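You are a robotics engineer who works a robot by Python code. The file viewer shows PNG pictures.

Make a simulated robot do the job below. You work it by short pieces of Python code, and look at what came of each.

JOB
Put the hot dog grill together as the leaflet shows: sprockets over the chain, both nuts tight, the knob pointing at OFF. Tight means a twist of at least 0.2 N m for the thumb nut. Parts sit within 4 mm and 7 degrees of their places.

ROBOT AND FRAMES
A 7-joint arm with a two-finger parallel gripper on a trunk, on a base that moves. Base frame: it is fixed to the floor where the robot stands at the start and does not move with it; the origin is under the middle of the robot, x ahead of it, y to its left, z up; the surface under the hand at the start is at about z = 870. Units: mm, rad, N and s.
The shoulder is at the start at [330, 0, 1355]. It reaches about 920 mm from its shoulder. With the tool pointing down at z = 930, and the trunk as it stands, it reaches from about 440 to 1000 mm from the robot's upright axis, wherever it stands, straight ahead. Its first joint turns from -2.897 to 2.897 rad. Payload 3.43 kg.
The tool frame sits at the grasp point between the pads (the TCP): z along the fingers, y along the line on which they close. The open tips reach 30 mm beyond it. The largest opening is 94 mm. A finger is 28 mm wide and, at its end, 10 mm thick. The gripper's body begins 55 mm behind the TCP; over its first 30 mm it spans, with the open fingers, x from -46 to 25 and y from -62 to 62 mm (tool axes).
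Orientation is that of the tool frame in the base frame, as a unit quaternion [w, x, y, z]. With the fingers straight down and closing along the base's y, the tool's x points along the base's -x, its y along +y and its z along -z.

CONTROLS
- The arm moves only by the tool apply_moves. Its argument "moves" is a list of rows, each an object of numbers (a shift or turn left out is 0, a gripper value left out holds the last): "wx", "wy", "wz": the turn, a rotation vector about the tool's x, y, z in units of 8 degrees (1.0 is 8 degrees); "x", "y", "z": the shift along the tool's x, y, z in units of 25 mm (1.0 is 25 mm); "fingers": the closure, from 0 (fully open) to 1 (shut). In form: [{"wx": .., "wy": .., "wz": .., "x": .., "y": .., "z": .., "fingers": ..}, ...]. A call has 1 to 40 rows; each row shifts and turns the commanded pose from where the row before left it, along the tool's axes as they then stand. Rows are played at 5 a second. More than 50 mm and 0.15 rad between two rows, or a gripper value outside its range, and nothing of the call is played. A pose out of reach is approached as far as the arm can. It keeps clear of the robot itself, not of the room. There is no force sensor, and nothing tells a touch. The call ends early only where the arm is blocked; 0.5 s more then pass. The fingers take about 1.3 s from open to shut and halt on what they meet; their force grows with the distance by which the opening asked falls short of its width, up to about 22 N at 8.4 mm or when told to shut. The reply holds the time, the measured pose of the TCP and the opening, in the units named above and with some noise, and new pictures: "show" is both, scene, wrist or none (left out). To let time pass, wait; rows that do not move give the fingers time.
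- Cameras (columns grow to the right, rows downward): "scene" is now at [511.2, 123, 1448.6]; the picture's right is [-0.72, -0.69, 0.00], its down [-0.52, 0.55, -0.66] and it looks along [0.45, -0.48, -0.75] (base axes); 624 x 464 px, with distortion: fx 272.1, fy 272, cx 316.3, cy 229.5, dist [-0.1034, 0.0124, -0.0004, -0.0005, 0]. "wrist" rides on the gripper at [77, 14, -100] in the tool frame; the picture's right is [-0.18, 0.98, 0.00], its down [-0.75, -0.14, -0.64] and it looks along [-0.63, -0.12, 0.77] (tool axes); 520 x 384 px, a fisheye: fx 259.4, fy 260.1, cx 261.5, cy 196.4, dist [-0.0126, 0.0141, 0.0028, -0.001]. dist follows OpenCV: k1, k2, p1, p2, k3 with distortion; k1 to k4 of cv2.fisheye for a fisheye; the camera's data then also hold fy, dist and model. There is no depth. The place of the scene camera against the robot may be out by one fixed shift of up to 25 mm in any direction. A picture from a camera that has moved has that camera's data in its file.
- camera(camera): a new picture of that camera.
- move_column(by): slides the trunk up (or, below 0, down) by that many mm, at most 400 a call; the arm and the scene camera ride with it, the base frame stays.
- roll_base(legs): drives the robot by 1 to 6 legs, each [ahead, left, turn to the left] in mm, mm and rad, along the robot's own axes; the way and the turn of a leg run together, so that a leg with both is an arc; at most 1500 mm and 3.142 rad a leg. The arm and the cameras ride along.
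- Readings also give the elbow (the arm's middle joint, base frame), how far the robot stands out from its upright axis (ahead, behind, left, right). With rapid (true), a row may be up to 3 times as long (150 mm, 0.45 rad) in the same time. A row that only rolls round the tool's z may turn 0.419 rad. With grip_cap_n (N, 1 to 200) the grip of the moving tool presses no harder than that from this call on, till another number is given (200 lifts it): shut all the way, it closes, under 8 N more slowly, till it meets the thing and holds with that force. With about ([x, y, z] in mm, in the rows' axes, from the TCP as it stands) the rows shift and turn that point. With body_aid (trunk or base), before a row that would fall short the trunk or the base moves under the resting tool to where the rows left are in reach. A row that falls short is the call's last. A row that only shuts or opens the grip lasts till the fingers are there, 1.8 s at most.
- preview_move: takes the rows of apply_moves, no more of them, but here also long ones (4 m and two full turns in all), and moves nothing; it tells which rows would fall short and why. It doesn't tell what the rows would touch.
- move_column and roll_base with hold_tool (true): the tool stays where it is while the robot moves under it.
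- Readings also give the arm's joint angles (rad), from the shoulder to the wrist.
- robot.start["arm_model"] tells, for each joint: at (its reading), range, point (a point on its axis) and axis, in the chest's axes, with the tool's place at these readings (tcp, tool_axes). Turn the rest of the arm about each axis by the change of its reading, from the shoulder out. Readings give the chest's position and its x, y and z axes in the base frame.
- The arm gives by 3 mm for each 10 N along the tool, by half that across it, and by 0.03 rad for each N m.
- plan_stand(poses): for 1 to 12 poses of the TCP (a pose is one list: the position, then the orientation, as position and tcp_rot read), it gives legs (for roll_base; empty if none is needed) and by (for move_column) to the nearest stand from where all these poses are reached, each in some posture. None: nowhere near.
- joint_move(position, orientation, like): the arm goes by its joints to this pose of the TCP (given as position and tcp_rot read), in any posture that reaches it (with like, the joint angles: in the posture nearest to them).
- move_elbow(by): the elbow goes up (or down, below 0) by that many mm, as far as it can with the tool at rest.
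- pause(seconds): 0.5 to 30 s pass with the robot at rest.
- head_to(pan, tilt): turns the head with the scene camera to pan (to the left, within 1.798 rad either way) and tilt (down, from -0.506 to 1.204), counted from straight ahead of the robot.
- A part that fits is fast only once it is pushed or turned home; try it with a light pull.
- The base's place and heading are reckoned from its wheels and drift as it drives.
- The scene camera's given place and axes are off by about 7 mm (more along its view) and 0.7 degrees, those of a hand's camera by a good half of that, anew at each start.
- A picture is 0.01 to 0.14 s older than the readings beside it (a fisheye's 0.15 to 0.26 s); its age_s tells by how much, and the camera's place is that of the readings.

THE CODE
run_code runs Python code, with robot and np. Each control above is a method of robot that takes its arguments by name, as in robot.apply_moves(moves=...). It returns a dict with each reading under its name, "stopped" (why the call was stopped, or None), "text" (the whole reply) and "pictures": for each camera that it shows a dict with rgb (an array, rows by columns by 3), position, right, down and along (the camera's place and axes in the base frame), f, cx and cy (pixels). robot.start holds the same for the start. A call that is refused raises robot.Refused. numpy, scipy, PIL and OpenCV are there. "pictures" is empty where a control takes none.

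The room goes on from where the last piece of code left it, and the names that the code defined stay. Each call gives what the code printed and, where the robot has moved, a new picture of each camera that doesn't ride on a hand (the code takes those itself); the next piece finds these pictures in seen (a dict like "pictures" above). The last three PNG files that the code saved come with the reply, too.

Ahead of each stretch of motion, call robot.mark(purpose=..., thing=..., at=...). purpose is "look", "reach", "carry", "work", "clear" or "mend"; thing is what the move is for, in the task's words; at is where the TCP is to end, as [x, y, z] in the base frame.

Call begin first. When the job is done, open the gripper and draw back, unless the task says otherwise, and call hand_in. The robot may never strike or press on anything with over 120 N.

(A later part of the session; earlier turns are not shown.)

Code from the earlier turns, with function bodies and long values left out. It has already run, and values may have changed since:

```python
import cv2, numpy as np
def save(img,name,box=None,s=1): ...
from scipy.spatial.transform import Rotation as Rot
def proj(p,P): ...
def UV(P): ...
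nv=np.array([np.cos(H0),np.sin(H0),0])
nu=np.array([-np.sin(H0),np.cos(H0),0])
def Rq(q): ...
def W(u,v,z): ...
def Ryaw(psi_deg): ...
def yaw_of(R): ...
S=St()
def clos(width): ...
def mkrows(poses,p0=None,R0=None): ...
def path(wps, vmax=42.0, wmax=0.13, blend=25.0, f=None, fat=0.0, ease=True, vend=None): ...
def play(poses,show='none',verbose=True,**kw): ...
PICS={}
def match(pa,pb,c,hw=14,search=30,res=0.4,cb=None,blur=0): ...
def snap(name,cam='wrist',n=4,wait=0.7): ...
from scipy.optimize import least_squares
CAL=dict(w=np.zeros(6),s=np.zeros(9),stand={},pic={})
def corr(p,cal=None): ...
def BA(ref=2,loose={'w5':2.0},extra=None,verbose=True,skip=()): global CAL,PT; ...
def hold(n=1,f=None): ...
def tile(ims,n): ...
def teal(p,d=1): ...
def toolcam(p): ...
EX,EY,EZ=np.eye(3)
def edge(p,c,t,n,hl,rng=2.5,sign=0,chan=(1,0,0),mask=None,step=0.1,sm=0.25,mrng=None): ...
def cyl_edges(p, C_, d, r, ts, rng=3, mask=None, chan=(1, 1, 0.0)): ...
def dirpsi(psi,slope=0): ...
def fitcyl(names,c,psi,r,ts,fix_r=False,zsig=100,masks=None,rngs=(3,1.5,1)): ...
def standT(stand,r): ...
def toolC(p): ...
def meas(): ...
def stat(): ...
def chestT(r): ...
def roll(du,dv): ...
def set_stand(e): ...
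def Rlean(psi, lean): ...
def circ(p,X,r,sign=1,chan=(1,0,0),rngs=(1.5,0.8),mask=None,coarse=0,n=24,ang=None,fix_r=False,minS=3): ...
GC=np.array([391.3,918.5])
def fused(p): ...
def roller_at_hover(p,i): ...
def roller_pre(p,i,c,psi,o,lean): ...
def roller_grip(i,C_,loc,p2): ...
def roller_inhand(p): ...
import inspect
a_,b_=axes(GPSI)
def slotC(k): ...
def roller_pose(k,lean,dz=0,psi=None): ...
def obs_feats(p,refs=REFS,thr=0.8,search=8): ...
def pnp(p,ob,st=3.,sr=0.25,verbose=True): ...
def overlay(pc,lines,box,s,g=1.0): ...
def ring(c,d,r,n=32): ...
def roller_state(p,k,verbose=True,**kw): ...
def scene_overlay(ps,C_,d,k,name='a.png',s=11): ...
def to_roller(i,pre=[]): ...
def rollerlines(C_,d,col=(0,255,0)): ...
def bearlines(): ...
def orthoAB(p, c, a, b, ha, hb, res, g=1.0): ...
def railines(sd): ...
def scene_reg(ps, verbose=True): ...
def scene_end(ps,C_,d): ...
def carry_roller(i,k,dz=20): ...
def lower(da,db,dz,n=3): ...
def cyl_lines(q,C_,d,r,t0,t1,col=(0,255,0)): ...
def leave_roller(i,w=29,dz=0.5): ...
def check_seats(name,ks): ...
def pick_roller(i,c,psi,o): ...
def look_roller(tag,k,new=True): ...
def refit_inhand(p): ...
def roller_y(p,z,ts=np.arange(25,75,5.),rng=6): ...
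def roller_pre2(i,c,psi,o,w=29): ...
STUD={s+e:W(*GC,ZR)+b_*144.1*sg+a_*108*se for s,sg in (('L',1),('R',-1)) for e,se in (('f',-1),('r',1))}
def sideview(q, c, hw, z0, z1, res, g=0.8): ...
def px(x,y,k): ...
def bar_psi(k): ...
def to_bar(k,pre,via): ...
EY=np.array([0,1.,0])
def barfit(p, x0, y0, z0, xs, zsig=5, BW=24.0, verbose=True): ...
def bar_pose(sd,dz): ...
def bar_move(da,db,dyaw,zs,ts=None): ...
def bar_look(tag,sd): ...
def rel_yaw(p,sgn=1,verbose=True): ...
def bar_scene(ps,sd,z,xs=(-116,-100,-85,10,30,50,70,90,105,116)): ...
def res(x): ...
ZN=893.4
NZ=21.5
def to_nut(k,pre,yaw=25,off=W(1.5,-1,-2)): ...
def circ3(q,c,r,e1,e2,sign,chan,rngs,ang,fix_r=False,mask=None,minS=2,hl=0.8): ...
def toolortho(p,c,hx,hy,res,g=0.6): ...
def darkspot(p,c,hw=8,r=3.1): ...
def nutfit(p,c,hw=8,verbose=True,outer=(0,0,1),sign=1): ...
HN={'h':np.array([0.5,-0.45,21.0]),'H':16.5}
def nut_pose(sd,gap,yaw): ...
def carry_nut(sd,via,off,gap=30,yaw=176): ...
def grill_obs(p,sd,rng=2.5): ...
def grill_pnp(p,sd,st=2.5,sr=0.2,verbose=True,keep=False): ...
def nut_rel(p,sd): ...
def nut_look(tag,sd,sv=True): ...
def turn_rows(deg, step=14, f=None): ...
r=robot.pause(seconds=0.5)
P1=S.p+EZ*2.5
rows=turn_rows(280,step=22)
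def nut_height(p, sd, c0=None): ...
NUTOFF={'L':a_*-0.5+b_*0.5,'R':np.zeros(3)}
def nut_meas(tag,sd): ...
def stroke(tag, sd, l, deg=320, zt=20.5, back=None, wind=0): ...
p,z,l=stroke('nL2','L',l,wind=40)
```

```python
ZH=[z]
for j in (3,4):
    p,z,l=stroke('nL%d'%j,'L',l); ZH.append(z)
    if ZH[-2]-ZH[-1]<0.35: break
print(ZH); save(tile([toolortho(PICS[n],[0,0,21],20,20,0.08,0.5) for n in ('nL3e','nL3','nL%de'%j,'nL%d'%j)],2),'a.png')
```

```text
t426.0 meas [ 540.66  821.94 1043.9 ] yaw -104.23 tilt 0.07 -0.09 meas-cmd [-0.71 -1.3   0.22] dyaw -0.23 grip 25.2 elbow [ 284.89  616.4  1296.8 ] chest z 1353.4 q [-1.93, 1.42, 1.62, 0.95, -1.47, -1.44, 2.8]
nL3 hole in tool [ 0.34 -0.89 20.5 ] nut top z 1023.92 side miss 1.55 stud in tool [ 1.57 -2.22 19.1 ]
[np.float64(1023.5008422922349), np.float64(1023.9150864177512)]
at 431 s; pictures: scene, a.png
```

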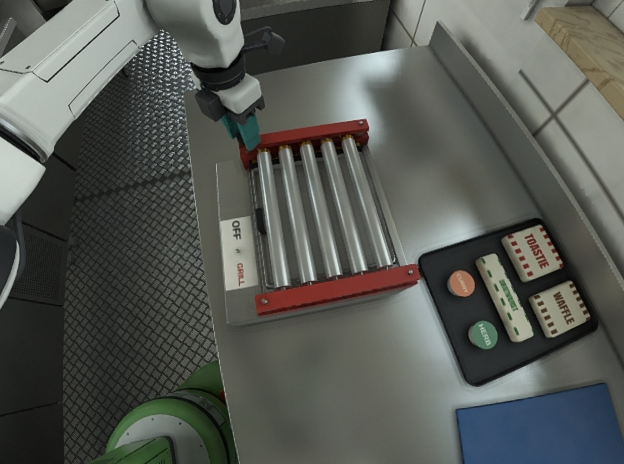

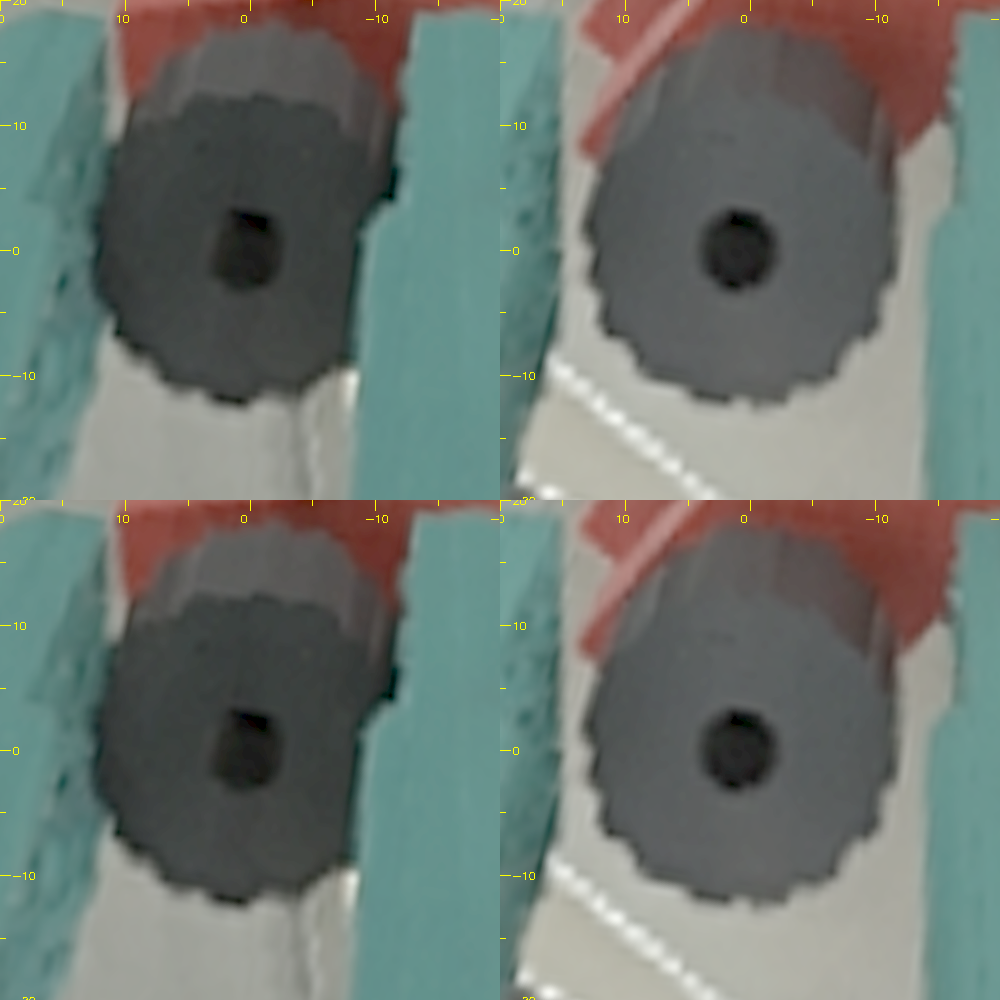

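```python
def local_feats(sd):
    sg=1 if sd=='L' else -1; F=[]
    for k in (1,2,3): F.append((slotC(k)+b_*sg*122+EZ*11,9))
    F+=[(W(*PT['off']),12),(W(*PT['grill']),12),(W(*GC,975)-a_*103+b_*15*sg,10)]
    for k in (1,2): F.append((slotC(k)-b_*sg*124+EZ*8,14))
    F.append((STUD[('R' if sd=='L' else 'L')+'f']+EZ*22,12))
    return F
def rel_pnp(p,ref,F,verbose=True,thr=0.85,sr=0.25):
    pa=corr(ref); n=p['name']; CAL['pic'].pop(n,None); X=[];UVs=[]; mk=teal(ref,3); mk2=teal(p,3); h,w_=mk.shape; sc_=[]
    for Xf,hw in F:
        uv=proj(pa,Xf)[0]
        if not(10<uv[0]<w_-10 and 10<uv[1]<h-10) or (80<uv[0]<440 and uv[1]>243-(uv[0]-107)*0.11) or mk[int(uv[1]),int(uv[0])] or (Xf-pa['position'])@pa['along']<0: continue
        u2,sc=match(pa,corr(p),UV(Xf)[0],hw=hw,search=6,res=0.25)
        if u2 is not None and sc>thr: X.append(Xf); UVs.append(u2); sc_.append(round(sc,2))
    X=np.array(X); UVs=np.array(UVs); e0=CAL['pic'].get(ref['name'],np.zeros(6))
    def res(e):
        CAL['pic'][n]=e; return np.r_[((proj(corr(p),X)-UVs)/0.15).ravel(),(e[:3]-e0[:3])/3,(e[3:]-e0[3:])/sr]
    sol=least_squares(res,e0,loss='cauchy',f_scale=1.5); r_=res(sol.x)
    if verbose: print(n,len(X),sc_,'res',np.round(np.linalg.norm(r_[:-6].reshape(-1,2),axis=1)*0.15,2),'e',sol.x.round(2))
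FL=local_feats('L')
grill_pnp(PICS['nL2'],'L'); grill_pnp(PICS['nL3'],'L')
nut_height(PICS['nL2'],'L'); rel_pnp(PICS['nL3'],PICS['nL2'],FL); nut_height(PICS['nL3'],'L')
rel_pnp(PICS['nLg'],PICS['nLk'],FL); nut_height(PICS['nLg'],'L'); nut_height(PICS['nLk'],'L')
save(PICS['nL3']['rgb'],'b.png',s=2); save(PICS['nL3e']['rgb'],'a.png',s=2)
```

```text
nL2 shift [-2.79 -0.35  1.28] rot [ 0.58 -0.9  -0.38] {'r1+1': (12, -0.01), 'r1-1': (12, 0.0), 'r2+1': (13, 0.07), 'r2-1': (13, -0.03), 'r3+1': (12, -0.01), 'r3-1': (12, 0.19), 'r4+1': (5, -0.02), 'r4-1': (5, -0.38)} {}
nL3 shift [-2.71 -0.33 -0.78] rot [ 0.33 -0.58  0.04] {'r1+1': (10, 0.04), 'r1-1': (10, 0.01), 'r2+1': (13, 0.03), 'r2-1': (13, -0.01), 'r3+1': (12, 0.01), 'r3-1': (12, 0.19), 'r4+1': (5, 0.05), 'r4-1': (5, -0.44)} {}
nL2 hole in tool [ 2.   -0.63 21.  ] nut top z 1023.50 side miss 0.12 stud in tool [ 1.87 -0.78 21.24]
nL3 5 [0.98, 0.99, 0.99, 0.96, 0.99] res [0.01 0.07 0.08 0.09 0.52] e [-2.46  3.13 -0.98 -0.26 -0.88  0.06]
nL3 hole in tool [ 0.02 -0.95 21.  ] nut top z 1022.73 side miss 0.05 stud in tool [ 0.81 -0.85 19.79]
nLg 5 [0.99, 0.99, 0.96, 0.98, 0.99] res [0.1  0.09 0.08 0.05 0.31] e [ 0.1   2.54 -0.1  -0.13 -0.2   0.15]
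nLg hole in tool [ 0.38 -0.42 21.  ] nut top z 1024.99 side miss 0.07 stud in tool [ 1.15 -0.2  19.77]
nLk hole in tool [-2.54 -0.38 21.  ] nut top z 1024.12 side miss 0.04 stud in tool [-1.2  -0.09 18.98]
at 431 s; pictures: b.png, a.png
```

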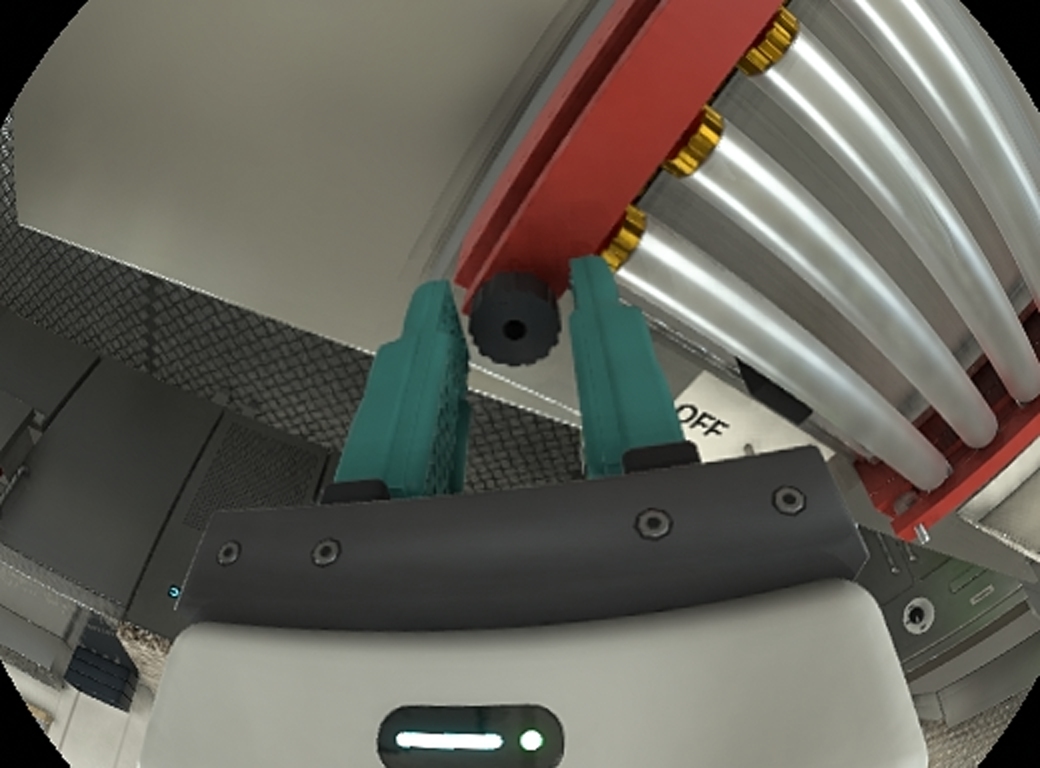

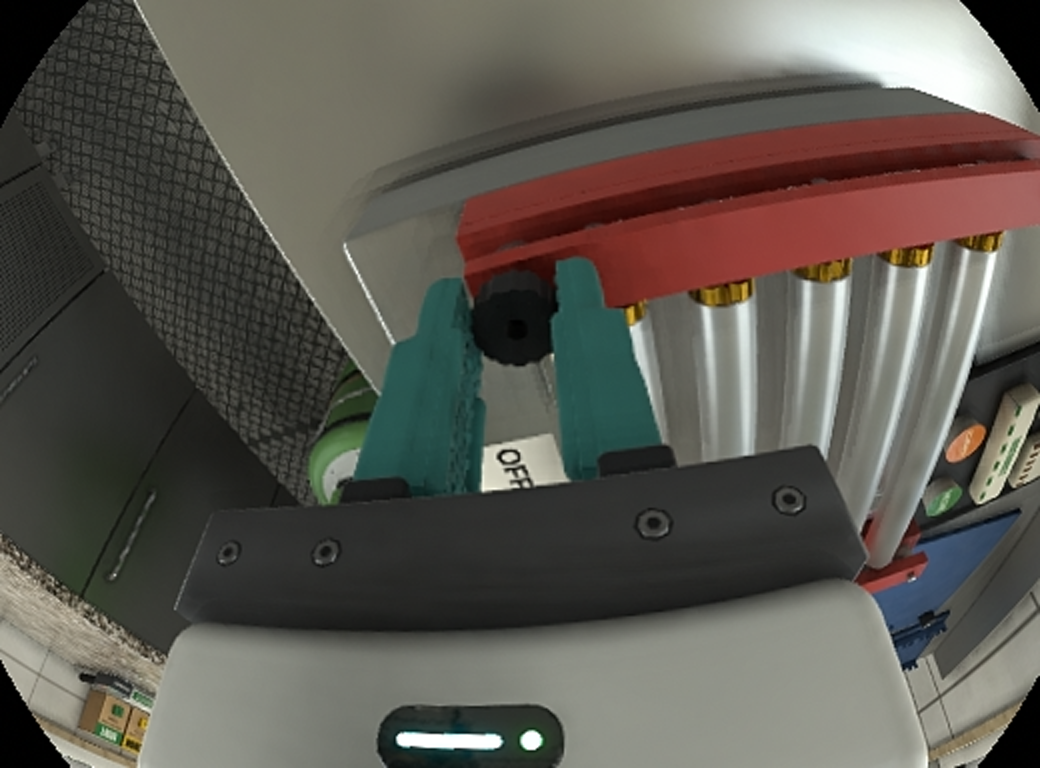

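```python
NREF={'L':'nL2'}
def nut_meas(tag,sd):
    p=snap(tag,wait=0); rel_pnp(p,PICS[NREF[sd]],local_feats(sd)); z,l=nut_height(p,sd,np.array([0,-0.4,20.5])); return p,z,l
z,l=nut_height(PICS['nL3'],'L'); ZH=[1023.5,z]
for j in (4,5):
    p,z,l=stroke('nL%d'%j,'L',l); ZH.append(z)
    if ZH[-2]-ZH[-1]<0.55: break
print(np.round(ZH,2)); save(tile([toolortho(PICS[n],[0,0,21],20,20,0.08,0.5) for n in ('nL4e','nL4','nL%de'%j,'nL%d'%j)],2),'a.png')
```

```text
nL3 hole in tool [ 0.02 -0.95 21.  ] nut top z 1022.73 side miss 0.05 stud in tool [ 0.81 -0.85 19.79]
t435.5 meas [ 541.59  822.71 1045.6 ] yaw -104.23 tilt 0.57 0.02 meas-cmd [-0.43 -0.66  1.21] dyaw -0.23 grip 24.3 elbow [ 281.91  615.06 1291.9 ] chest z 1356.1 q [-1.94, 1.41, 1.6, 0.95, -1.45, -1.44, 2.8]
nL4 5 [0.99, 0.99, 0.99, 0.96, 1.0] res [0.04 0.05 0.05 0.08 0.62] e [-1.26  3.17 -0.82 -0.33 -0.84  0.05]
nL4 hole in tool [ 1.7   0.08 20.5 ] nut top z 1022.10 side miss 0.06 stud in tool [ 0.78 -0.15 21.98]
t444.8 meas [ 542.63  822.1  1045.2 ] yaw -103.97 tilt 0.14 -0.18 meas-cmd [ 0.43 -1.71  2.29] dyaw 0.03 grip 24.8 elbow [ 284.3   622.12 1295.1 ] chest z 1356.9 q [-1.93, 1.41, 1.61, 0.94, -1.45, -1.45, 2.8]
nL5 5 [0.98, 0.99, 0.99, 0.94, 0.99] res [0.02 0.06 0.05 0.05 0.88] e [-1.05  1.91 -0.54 -0.2  -0.91 -0.17]
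nL5 hole in tool [ 0.19  0.32 20.5 ] nut top z 1021.22 side miss 0.10 stud in tool [-0.54  0.09 21.65]
[1023.5  1022.73 1022.1  1021.22]
at 449 s; pictures: scene, a.png
```

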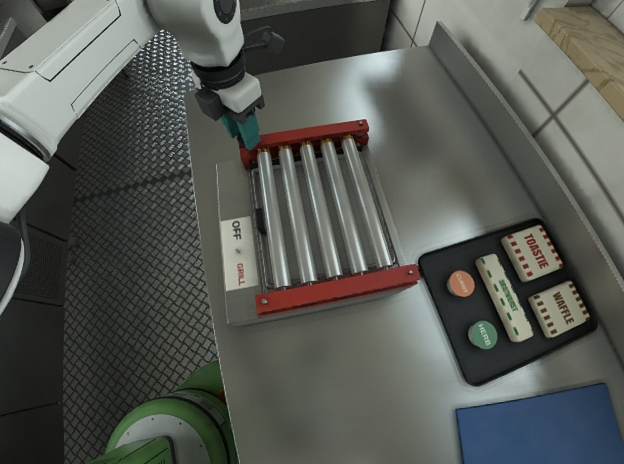

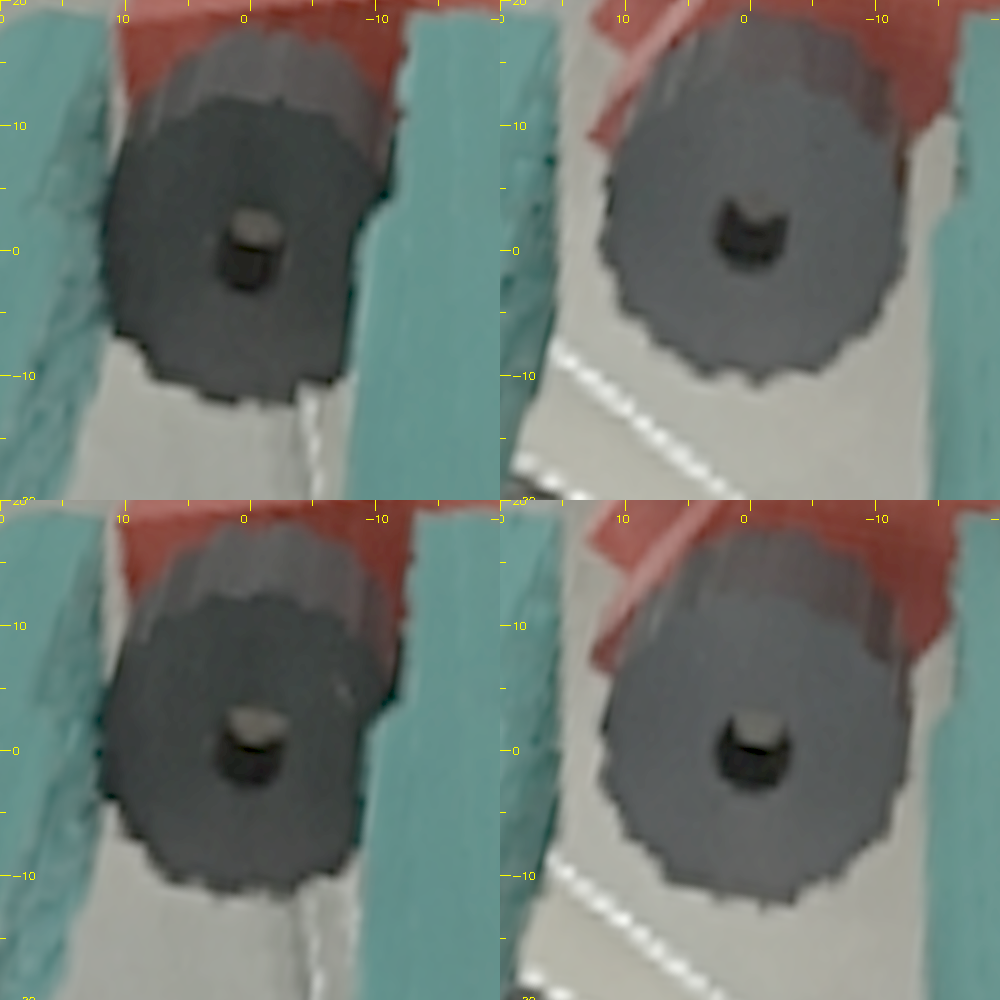

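```python
def nut_rim(p,c0):
    q=toolcam(p); c=np.array(c0,float); cam=np.array(q['position']); a0=np.degrees(np.arctan2(*(cam-c)[[1,0]]))
    o,ro,No,eo=circ3(q,c,12.6,EX,EY,1,(1,1,1),(3.0,1.5,1.2),a0+np.arange(101.25,259,1.875),fix_r=True,mask=teal(p,2),minS=8,hl=0.4)
    return o,No,eo
def nut_height(p,sd,c0=None):
    h,No,eo=nut_rim(p,[0,-0.4,20.5]); pt,Rt=toolC(p); q=corr(p); cam=np.array(q['position']); d=pt+Rt@h-cam
    ax=STUD[sd+'f']+NUTOFF[sd]; t=((ax-cam)[:2]@d[:2])/(d[:2]@d[:2]); X=cam+d*t; l=Rt.T@(np.r_[ax[:2],X[2]]-pt)
    print(p['name'],'rim in tool',h.round(2),No,'nut top z %.2f side miss %.2f'%(X[2],np.linalg.norm((X-ax)[:2])),'stud in tool',l.round(2)); return X[2],l
ZH=[nut_height(PICS['nL%d'%j],'L')[0] for j in (2,3,4,5)]; z,l=nut_height(PICS['nL5'],'L')
for j in (6,):
    p,z,l=stroke('nL%d'%j,'L',l); ZH.append(z)
print(np.round(ZH,2)); save(tile([toolortho(PICS[n],[0,0,21],20,20,0.08,0.5) for n in ('nL%de'%j,'nL%d'%j)],2),'a.png')
```

```text
nL2 rim in tool [ 2.8  -0.54 20.5 ] 76 nut top z 1022.72 side miss 0.05 stud in tool [ 1.86 -0.78 22.02]
nL3 rim in tool [ 0.52 -0.73 20.5 ] 75 nut top z 1022.40 side miss 0.17 stud in tool [ 0.81 -0.85 20.11]
nL4 rim in tool [ 2.55  0.41 20.5 ] 84 nut top z 1020.65 side miss 0.23 stud in tool [ 0.75 -0.15 23.43]
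nL5 rim in tool [ 0.83  0.43 20.5 ] 83 nut top z 1020.20 side miss 0.09 stud in tool [-0.55  0.09 22.68]
nL5 rim in tool [ 0.83  0.43 20.5 ] 83 nut top z 1020.20 side miss 0.09 stud in tool [-0.55  0.09 22.68]
t454.1 meas [ 541.68  822.67 1042.4 ] yaw -104.08 tilt 0.29 -0.36 meas-cmd [ 0.09 -0.84  1.67] dyaw -0.08 grip 25.1 elbow [ 285.95  620.   1295.4 ] chest z 1353.4 q [-1.93, 1.42, 1.62, 0.94, -1.47, -1.44, 2.8]
nL6 6 [0.97, 0.99, 0.99, 0.97, 0.98, 0.98] res [0.05 0.05 0.04 0.1  0.8  0.07] e [-1.72  1.75  0.47 -0.15 -0.93 -0.25]
nL6 rim in tool [ 0.04 -0.54 20.5 ] 77 nut top z 1020.56 side miss 0.22 stud in tool [ 0.19 -0.73 20.33]
[1022.72 1022.4  1020.65 1020.2  1020.56]
at 458 s; pictures: scene, a.png
```

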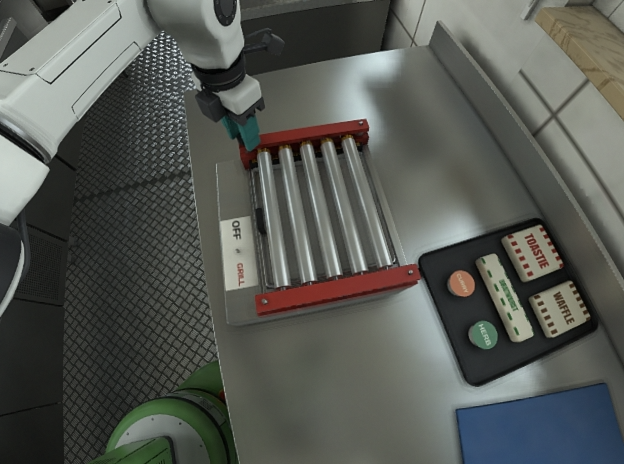

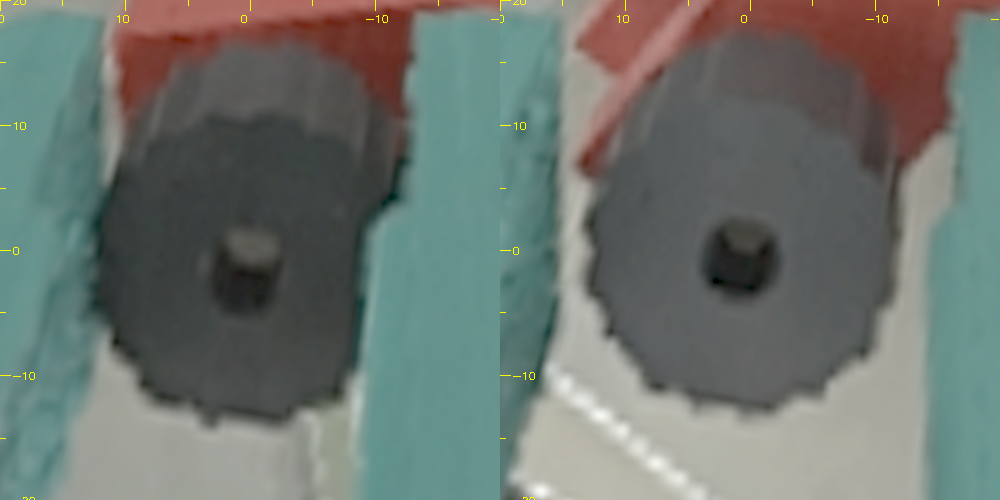

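```python
def nut_z(p,sd,z0=1021.,verbose=True):
    q=corr(p); cam=np.array(q['position']); ax=STUD[sd+'f']+NUTOFF[sd]; e1=(cam-ax)*[1,1,0]; D=np.linalg.norm(e1); e1/=D; e2=np.cross(EZ,e1); mk=teal(p,1); z=z0
    for it in range(3):
        out=[]
        for dz,angs,ch in ((0,np.arange(180-45,180+45,1.5),(1,1,1)),(-10,np.arange(-33.75,33.75,1.5),(1,-0.5,-0.5))):
            os=[]
            for t in np.radians(angs):
                n_=e1*np.cos(t)+e2*np.sin(t); o,s=edge(q,np.r_[ax[:2],z+dz]+n_*12.55,np.cross(EZ,n_),n_,0.3,1.6 if it else 2.5,1,ch,mask=mk)
                if o is not None and s>3: os.append(o*np.cos(t))
            k=np.mean(np.cos(np.radians(angs))**2); out.append((np.mean(os)/k if os else np.nan,len(os)))
        sl=D/(cam[2]-z); sh=np.nanmean([out[0][0],out[1][0]]); zf=z-out[0][0]/((D+12)/(cam[2]-z)); zn=z-out[1][0]/((D-12)/(cam[2]-z+10)); z=z-sh/sl
    if verbose: print(p['name'],'z %.2f far %.2f near %.2f'%(z,zf,zn),out[0][1],out[1][1])
    return z,zf,zn
for n in ('nLg','nLk','nL2','nL3','nL4','nL5','nL6'): nut_z(PICS[n],'L',1024 if n in('nLg','nLk') else 1021.5)
ims=[]
for n in ('nL2','nL3','nL4','nL5','nL6'):
    q=corr(PICS[n]); ims.append(sideview(q,STUD['Lf']+NUTOFF['L']+EZ*22,16,-22,42,0.13,0.55))
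save(tile(ims,5),'a.png')
```

```text
nLg z 1024.33 far 1024.60 near 1023.94 56 45
nLk z 1023.40 far 1023.81 near 1022.80 60 45
nL2 z 1022.84 far 1022.94 near 1022.69 60 45
nL3 z 1022.05 far 1022.18 near 1021.85 60 45
nL4 z 1021.12 far 1021.18 near 1021.04 60 45
nL5 z 1020.41 far 1020.60 near 1020.14 60 45
nL6 z 1020.40 far 1020.56 near 1020.15 60 45
at 458 s; pictures: a.png
```

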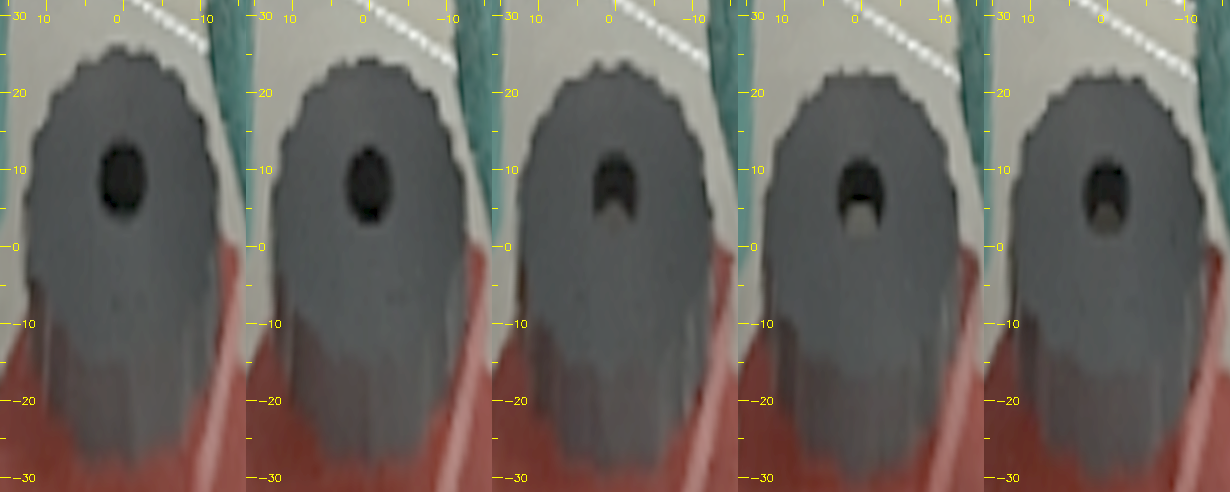

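```python
def knurl(p,sd,z):
    q=corr(p); cam=np.array(q['position']); ax=STUD[sd+'f']+NUTOFF[sd]; e1=(cam-ax)*[1,1,0]; a0=np.degrees(np.arctan2(e1@nv,e1@nu)); mk=teal(p,1); T_=[];R_=[]
    for t in np.radians(a0+np.arange(105,255,1.0)):
        n_=nu*np.cos(t)+nv*np.sin(t); o,s=edge(q,np.r_[ax[:2],z]+n_*12.55,np.cross(EZ,n_),n_,0.2,1.4,1,(1,1,1),mask=mk,sm=0.2)
        if o is not None and s>8: T_.append(t); R_.append(o)
    T_=np.array(T_);R_=np.array(R_); out={}
    for N in (14,15,16,17,18,20):
        A_=np.c_[np.cos(N*T_),np.sin(N*T_),np.cos(T_),np.sin(T_),np.ones(len(T_))]; x=np.linalg.lstsq(A_,R_,rcond=None)[0]; out[N]=(round(float(np.hypot(x[0],x[1])),2),round(float(np.degrees(np.arctan2(x[1],x[0]))/N),1))
    return out
for n,z in (('nL2',1022.9),('nL3',1022.1),('nL4',1021.2),('nL5',1020.5),('nL6',1020.5)): print(n,knurl(PICS[n],'L',z))
FE=[(slotC(k)+b_*122+EZ*11,9) for k in (2,3,4,5)]+[(W(*PT['curry']),16),(W(*PT['brat']),16),(STUD['Lf']-a_*17.4+b_*16.5,6),(STUD['Lf']-a_*74+b_*16.5-EZ*41,8)]
CAL['pic'].pop('nL3e',None)
for n in ('nL2e','nL3e','nL4e','nL5e','nL6e'):
    if n!='nL3e': rel_pnp(PICS[n],PICS['nL3e'],FE,sr=0.6)
    print(n,'yaw %.2f'%yaw_of(toolC(PICS[n])[1]),'reading %.2f'%yaw_of(standT(4,PICS[n]['r'])[0]@Rq(PICS[n]['r']['tcp_rot'])),PICS[n]['age_s'],PICS[n]['r']['joint angles'])
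```

```text
nL2 {14: (0.21, 7.5), 15: (0.37, -0.8), 16: (0.35, -8.0), 17: (0.17, 6.5), 18: (0.04, -9.4), 20: (0.1, -4.7)}
nL3 {14: (0.24, -11.1), 15: (0.37, 5.8), 16: (0.32, -2.2), 17: (0.13, -9.4), 18: (0.06, -4.4), 20: (0.09, 2.4)}
nL4 {14: (0.19, 1.4), 15: (0.18, -10.0), 16: (0.3, 4.0), 17: (0.34, -3.4), 18: (0.25, -9.0), 20: (0.08, 0.8)}
nL5 {14: (0.03, -4.8), 15: (0.19, 5.2), 16: (0.31, -2.8), 17: (0.24, -9.3), 18: (0.07, 5.8), 20: (0.09, 0.2)}
nL6 {14: (0.08, 1.1), 15: (0.12, 10.6), 16: (0.23, 1.1), 17: (0.25, -6.1), 18: (0.13, 7.7), 20: (0.04, 2.0)}
nL2e 7 [0.95, 0.95, 0.98, 0.98, 0.99, 0.99, 0.96] res [0.13 0.01 0.04 0.57 0.09 0.1  0.07] e [0.69 0.42 0.7  0.   0.11 0.25]
nL2e yaw -104.00 reading -104.23 0.192 [-1.941, 1.414, 1.607, 0.955, -1.464, -1.445, 2.794]
nL3e yaw -104.31 reading -104.23 0.187 [-1.934, 1.417, 1.623, 0.946, -1.473, -1.438, 2.796]
nL4e 7 [0.94, 0.95, 0.98, 0.98, 0.99, 0.99, 0.96] res [0.01 0.06 0.12 1.23 0.04 0.17 0.16] e [ 0.68 -0.06  1.12  0.01  0.09 -0.15]
nL4e yaw -104.43 reading -104.23 0.184 [-1.936, 1.407, 1.602, 0.948, -1.45, -1.443, 2.798]
nL5e 7 [0.94, 0.95, 0.97, 0.97, 1.0, 0.99, 0.99] res [0.06 0.11 0.27 0.12 0.04 0.27 0.12] e [-0.31  1.14  1.04 -0.05 -0.06 -0.09]
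nL5e yaw -104.24 reading -103.97 0.179 [-1.93, 1.408, 1.606, 0.937, -1.454, -1.447, 2.798]
nL6e 7 [0.95, 0.95, 0.98, 0.97, 0.99, 0.98, 0.97] res [0.1  0.12 0.08 0.18 0.05 0.33 0.13] e [ 1.01 -0.34  0.41  0.01  0.12 -0.48]
nL6e yaw -104.69 reading -104.08 0.175 [-1.929, 1.415, 1.623, 0.937, -1.468, -1.436, 2.796]
at 458 s; pictures: none, as the robot has not moved
```

```python
rows=[(S.p.copy(),S.R.copy(),1.0)]+hold(2); play(rows); p0_=snap('nL7a',wait=0)
rows=turn_rows(-34,step=7); play(rows+[rows[-1]]*2); p1_=snap('nL7b',wait=0)
for n in ('nL7a','nL7b'): rel_pnp(PICS[n],PICS['nL2'],FL); print(n,yaw_of(toolC(PICS[n])[1]),knurl(PICS[n],'L',1020.5)[16]); nut_z(PICS[n],'L',1020.5)
save(tile([orthoAB(corr(PICS[n]),np.r_[(STUD['Lf']+NUTOFF['L'])[:2],1020.5],a_,b_,20,20,0.08,0.5) for n in ('nL5','nL6','nL7a','nL7b')],2),'a.png')
```

```text
t459.6 meas [ 541.07  821.85 1043.4 ] yaw -144.52 tilt -0.02 -0.26 meas-cmd [-0.52 -1.66  2.67] dyaw -0.52 grip 24.5 elbow [ 280.73  619.06 1268.3 ] chest z 1355.2 q [-1.93, 1.32, 1.44, 0.95, -1.29, -1.54, -2.76]
t461.3 meas [ 539.82  823.89 1043.4 ] yaw -178.15 tilt 0.33 -0.08 meas-cmd [-1.76  0.38  2.67] dyaw -0.15 grip 24.5 elbow [ 280.76  617.28 1274.9 ] chest z 1355.4 q [-1.94, 1.34, 1.47, 0.95, -1.32, -1.51, -2.19]
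nL7a 5 [0.98, 0.99, 0.99, 0.88, 0.99] res [0.05 0.06 0.04 0.1  0.35] e [-1.95  2.84 -1.13 -0.34 -0.87  0.14]
nL7a -144.49983577405393 (0.23, 0.3)
nL7a z 1020.08 far 1020.30 near 1019.76 58 45
nL7b 4 [0.9, 0.9, 0.89, 0.91] res [0.11 0.07 1.89 1.13] e [-3.38  0.92  0.4   0.42 -1.34 -0.24]
nL7b -178.404174893797 (0.14, 0.1)
nL7b z 1020.47 far 1020.61 near 1020.26 56 45
at 461 s; pictures: scene, a.png
```

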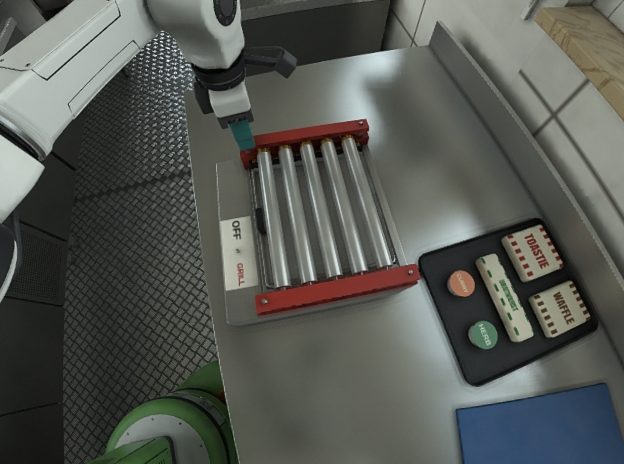

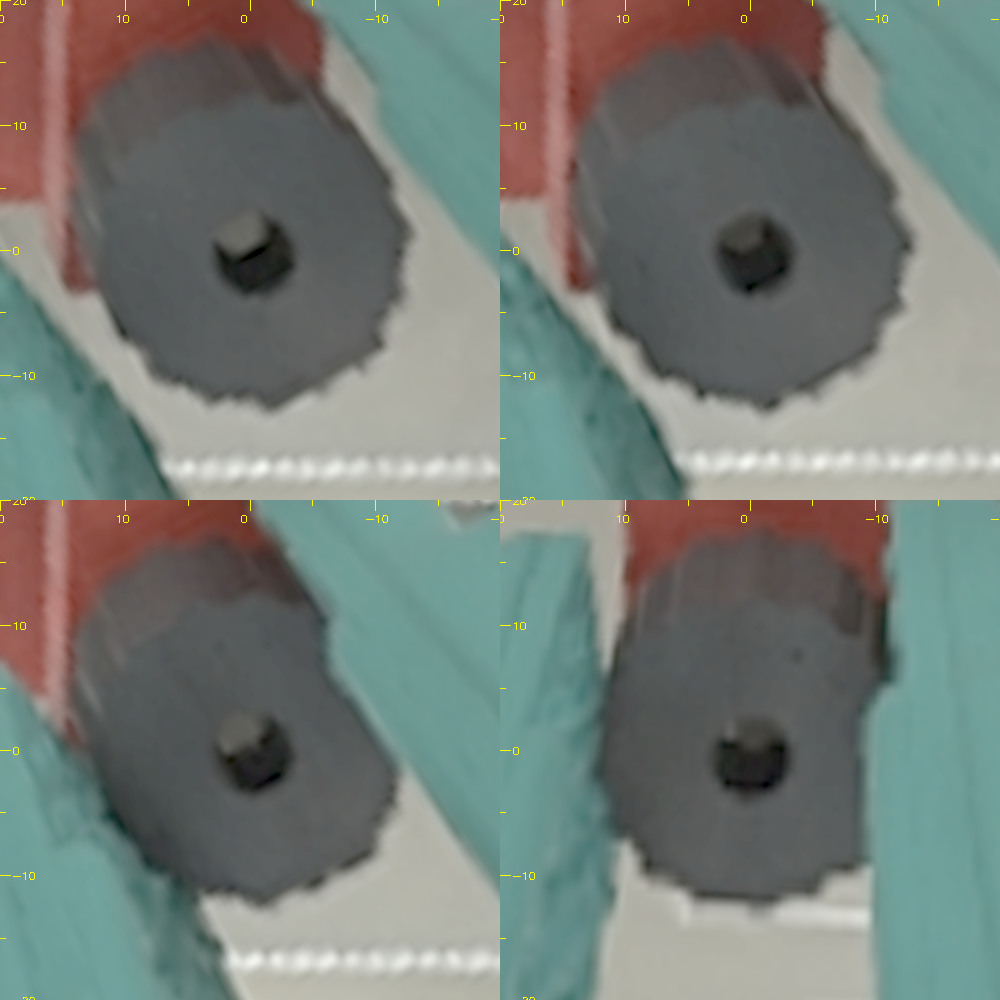

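```python
robot.mark(purpose='clear',thing='thumb nut',at=list(S.p+EZ*50))
P0=S.p.copy(); R0=S.R.copy()
play([(P0,R0,clos(36)),(P0+EZ*6,R0,None),(P0+EZ*18,R0,None),(P0+EZ*34,R0,None)],verbose=False)
def to_nut(k,pre,yaw=25,off=W(1.5,-1,-2)):
    R=Ryaw(yaw); Pg=W(PT[k][0],PT[k][1],ZN+NZ); robot.mark(purpose='reach',thing='thumb nut',at=list(Pg)); Ph=Pg+EZ*28-off
    poses=path(pre+[(Ph+W(55,0,85),R),(Ph+EZ*18,R)],vmax=47,wmax=0.14,blend=45,f=clos(38),fat=0.3,vend=14)
    sp,sR=S.p,S.R; S.p,S.R=Ph+EZ*18,R; poses+=path([(Ph,R)],vmax=10,vend=5); S.p,S.R=sp,sR; poses+=[poses[-1]]
    pv=robot.preview_move(moves=mkrows(poses[:40])); print(pv['text'],len(poses))
    if 'every row' not in pv['text']: return None
    play(poses); return snap(k+'h',wait=0)
p=to_nut('nut2',[(S.p+W(-25,15,25),Ryaw(174)),(W(250,990,1110),Ryaw(118)),(W(-90,1140,1085),Ryaw(56))],yaw=22,off=W(-1.5,-0.5,-1.5)); save(p['rgb'],'b.png',s=2)
ps=snap('s31','scene',n=8,wait=0); save(ps['rgb'],'a.png',box=(200,100,440,340),s=4)
pt,Rt=fused(p); c=Rt.T@(W(*PT['nut2'])-pt); print(c); h,r_=nutfit(p,c)
```

```text
every row is in reach 30
t469.3 meas [-349.51 1166.15  941.8 ] yaw 21.60 tilt 0.15 0.06 meas-cmd [-2.16 -4.52 -2.6 ] dyaw -0.40 grip 38.2 elbow [ -44.42 1058.38 1216.6 ] chest z 1355.7 q [-0.18, 1.19, 1.64, 1.28, -1.22, -1.4, -1.52]
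[-4.59 -0.93 48.76]
nut2h score 0.98 hole [-3.15 -4.11 48.76] r 3.21 rms 0.06 | outer [-3.02 -4.24 48.76] r 12.49 N 44 rms 0.32 mean r about hole 12.43
at 469 s; pictures: scene, b.png, a.png
```

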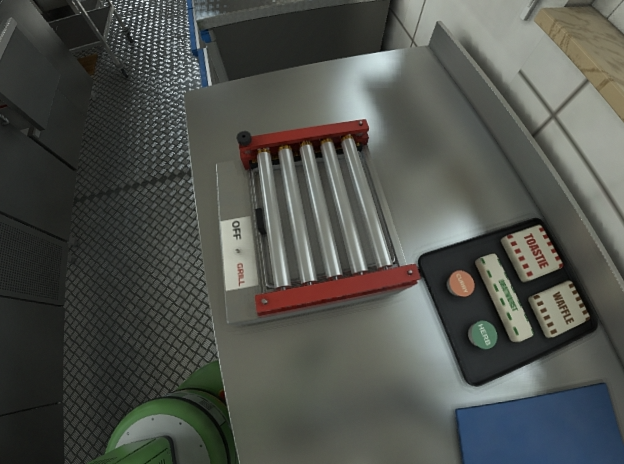

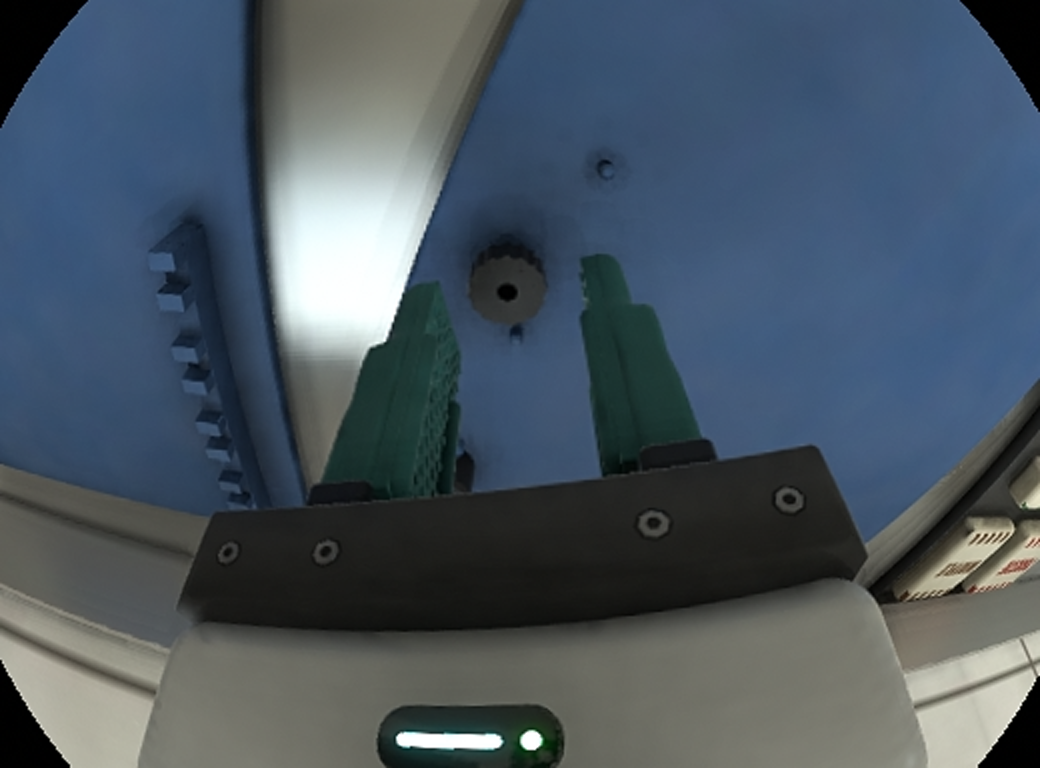

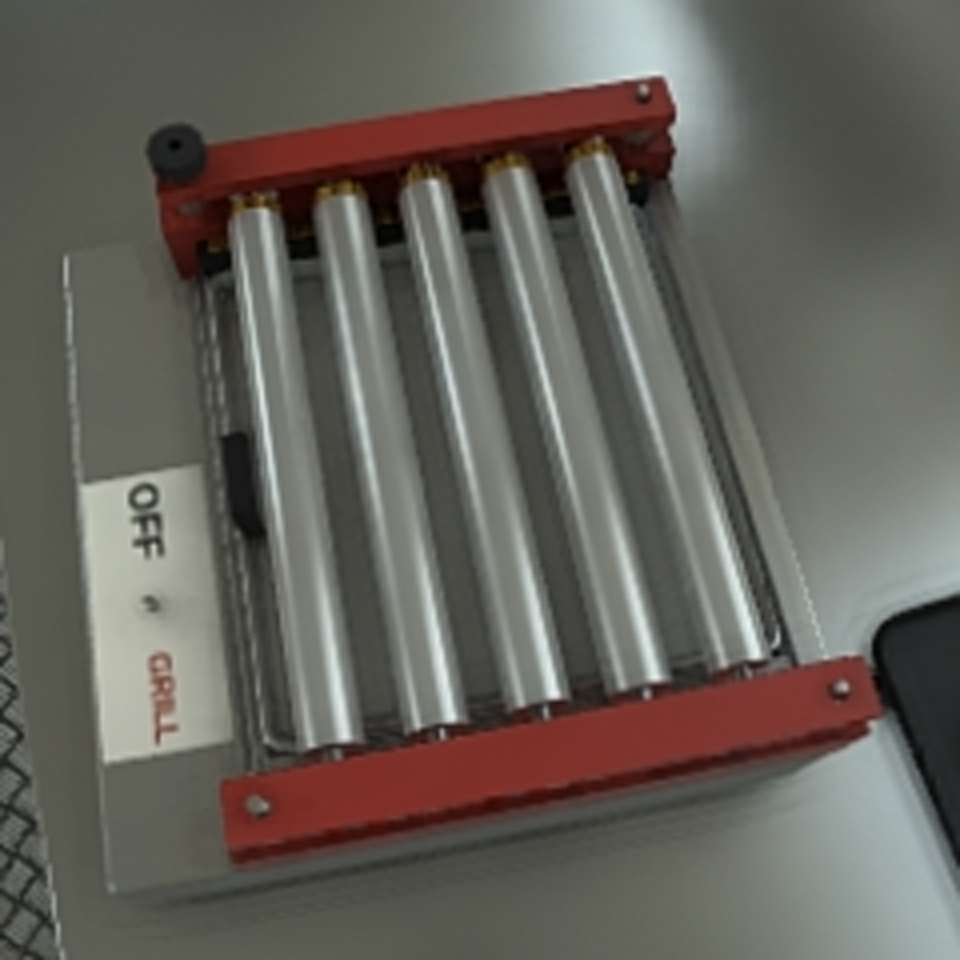

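```python
d_=S.R@np.array([-3.2,-3.7,27.6]); p0=S.p.copy()
rows=path([(p0+d_*[1,1,0.4],S.R),(p0+d_,S.R)],vmax=10,vend=4,blend=4,f=clos(34),fat=0.5); play(rows+[rows[-1]])
p=snap('nut2p',wait=0); pt,Rt=fused(p); c=Rt.T@(W(*PT['nut2'])-pt); print(c); h,r_=nutfit(p,c*[0,0,1],5)
if abs(h[0])<2 and abs(h[1])<3:
    play(([(S.p+S.R@np.array([h[0]*0.7,(h[1]+0.4)*0.7,0]),S.R,None)] if np.hypot(h[0],h[1]+0.4)>0.9 else [])+[(S.p+S.R@np.array([h[0]*0.7,(h[1]+0.4)*0.7,0])*(np.hypot(h[0],h[1]+0.4)>0.9),S.R,1.0)])
    p=snap('nut2c',wait=0); pt,Rt=fused(p); c=Rt.T@(W(*PT['nut2'])-pt); print(c); h,r_=nutfit(p,c*[0,0,1],5)
save(p['rgb'],'b.png',s=2); save(toolortho(p,c*[0,0,1],25,25,0.08),'a.png')
```

```text
t470.6 meas [-351.54 1169.56  913.6 ] yaw 21.60 tilt 0.32 -0.14 meas-cmd [-1.95 -5.46 -3.2 ] dyaw -0.40 grip 34.5 elbow [ -54.47 1049.44 1200.9 ] chest z 1355.7 q [-0.16, 1.14, 1.64, 1.2, -1.19, -1.36, -1.47]
[-0.57  2.18 19.59]
nut2p score 0.97 hole [ 0.35 -0.15 19.59] r 3.23 rms 0.10 | outer [ 0.81 -0.23 19.59] r 12.68 N 44 rms 0.37 mean r about hole 12.39
t471.4 meas [-351.54 1169.78  914.1 ] yaw 21.60 tilt 0.32 -0.14 meas-cmd [-1.95 -5.24 -2.7 ] dyaw -0.40 grip 24.9 elbow [ -54.47 1049.44 1200.9 ] chest z 1355.7 q [-0.16, 1.14, 1.64, 1.2, -1.19, -1.36, -1.47]
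[-0.32  2.27 20.09]
nut2c score 0.96 hole [-0.44 -0.52 20.09] r 3.31 rms 0.07 | outer [ 7.67  0.42 20.09] r 19.75 N 18 rms 0.52 mean r about hole 12.36
at 471 s; pictures: scene, b.png, a.png
```

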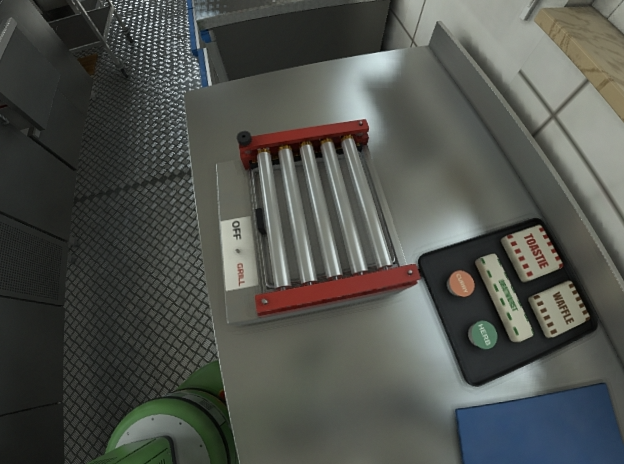

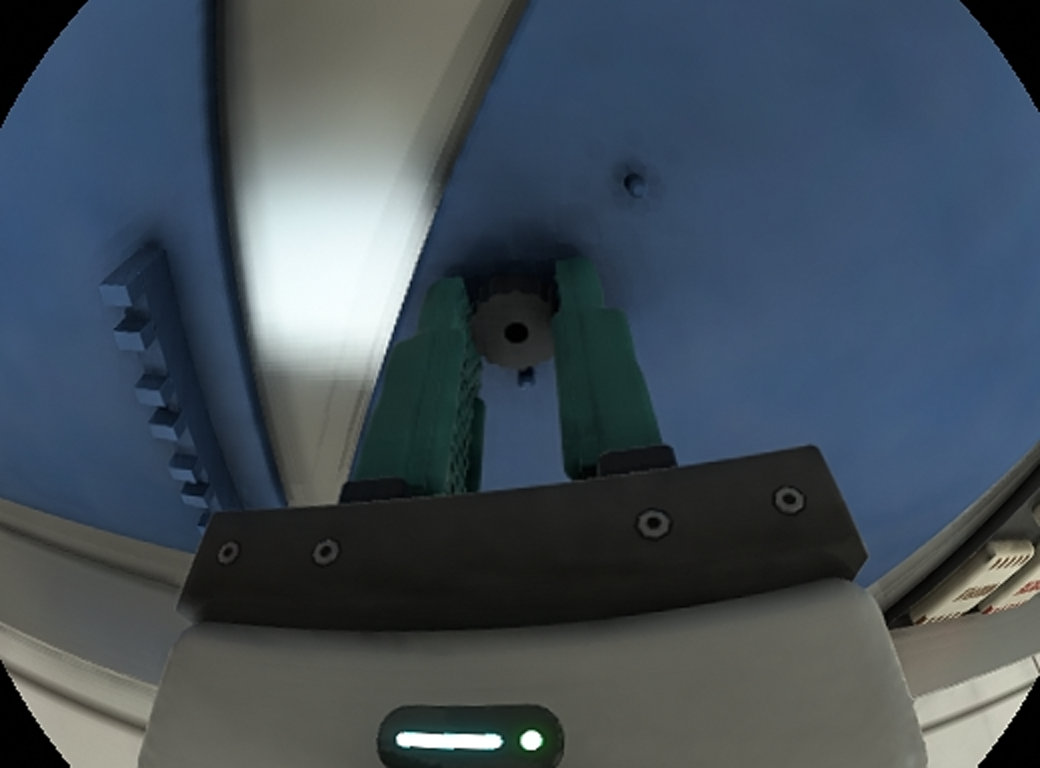

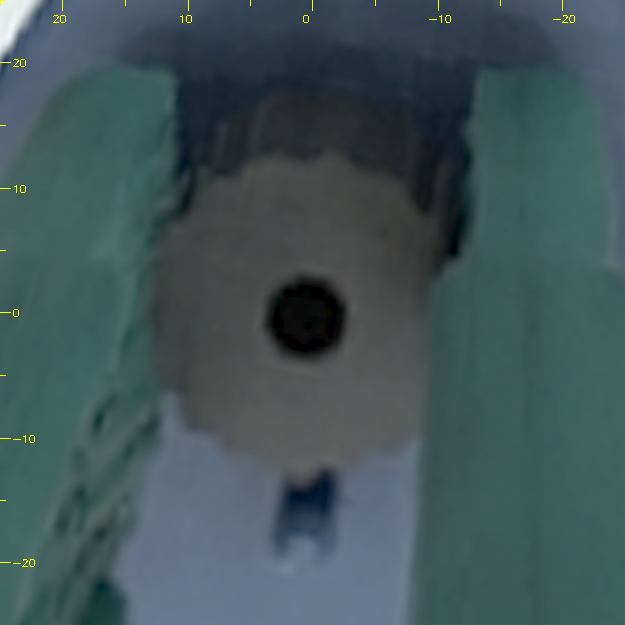

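```python
HN={'h':np.array([-0.44,-0.5,20.1]),'H':16.0}
src=inspect.getsource(grill_obs).replace("(cam-X)@b_*sg<-3","(cam-X)@b_*sg<4"); exec(src)
def carry_nut(sd,via,off,gap=30,yaw=176):
    Pf,Rf=nut_pose(sd,0,yaw); robot.mark(purpose='carry',thing='thumb nut',at=list(Pf))
    Ph=Pf+EZ*gap-off; P0=S.p.copy(); R0=S.R.copy()
    up=path([(P0+EZ*20,R0)],vmax=11,vend=11); S.p=P0+EZ*20
    mid=path([(P0+W(25,0,95),Ryaw(yaw_of(R0)+8))]+via+[(Ph+W(-10,15,30),Rf),(Ph+EZ*12,Rf)],vmax=45,wmax=0.14,blend=40,vend=12); S.p,S.R=Ph+EZ*12,Rf
    dn=path([(Ph,Rf)],vmax=8,vend=4); S.p,S.R=P0,R0; poses=up+mid+dn+[dn[-1]]
    pv=robot.preview_move(moves=mkrows(poses[:40])); print(pv['text'],len(poses))
    if 'every row' not in pv['text']: return None
    play(poses); return True
if carry_nut('R',[(W(-110,1125,1085),Ryaw(60)),(W(140,960,1110),Ryaw(122))],W(0,-2.5,1.5),gap=26,yaw=172):
    p=snap('nRa',wait=0); save(p['rgb'],'b.png',s=2); print(S.r["joints allow a turn about the tool's z of"])
    h,r_=nutfit(p,HN['h'],4,outer=(1,1,1)); grill_pnp(p,'R'); nut_rel(p,'R'); q=corr(p)
    save(tile([orthoAB(q,STUD['Rf']+EZ*34.5,a_,b_,16,16,0.07,0.9),orthoAB(q,STUD['Rf']+EZ*22,a_,b_,16,16,0.07,0.9)],2),'a.png')
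```

```text
every row is in reach 31
t477.9 meas [ 255.47  803.73 1079.2 ] yaw 171.68 tilt 0.36 0.06 meas-cmd [ 0.03 -0.14  1.4 ] dyaw -0.32 grip 24.6 elbow [ 196.58  477.53 1252.9 ] chest z 1355.7 q [-2.39, 1.29, 1.61, 2.15, -1.31, -1.69, -2.74]
[5.76, -0.349]
nRa score 0.96 hole [-0.42 -0.53 20.1 ] r 3.29 rms 0.09 | outer [-0.6  -0.66 20.1 ] r 12.23 N 21 rms 0.26 mean r about hole 12.37
nRa shift [ 0.05  0.49 -0.8 ] rot [ 0.1  -0.08  0.18] {'r1+1': (13, 0.1), 'r1-1': (13, 0.04), 'r2+1': (13, -0.04), 'r2-1': (13, 0.1), 'r3+1': (10, 0.05), 'r3-1': (10, -0.06)} {'off': [-0.0, -0.1]}
nut bottom from stud tip [ 1.35 -0.08 23.99] tool axis [ 1.74 -0.67] TCP z 1077.3 yaw 171.8
at 478 s; pictures: scene, b.png, a.png
```

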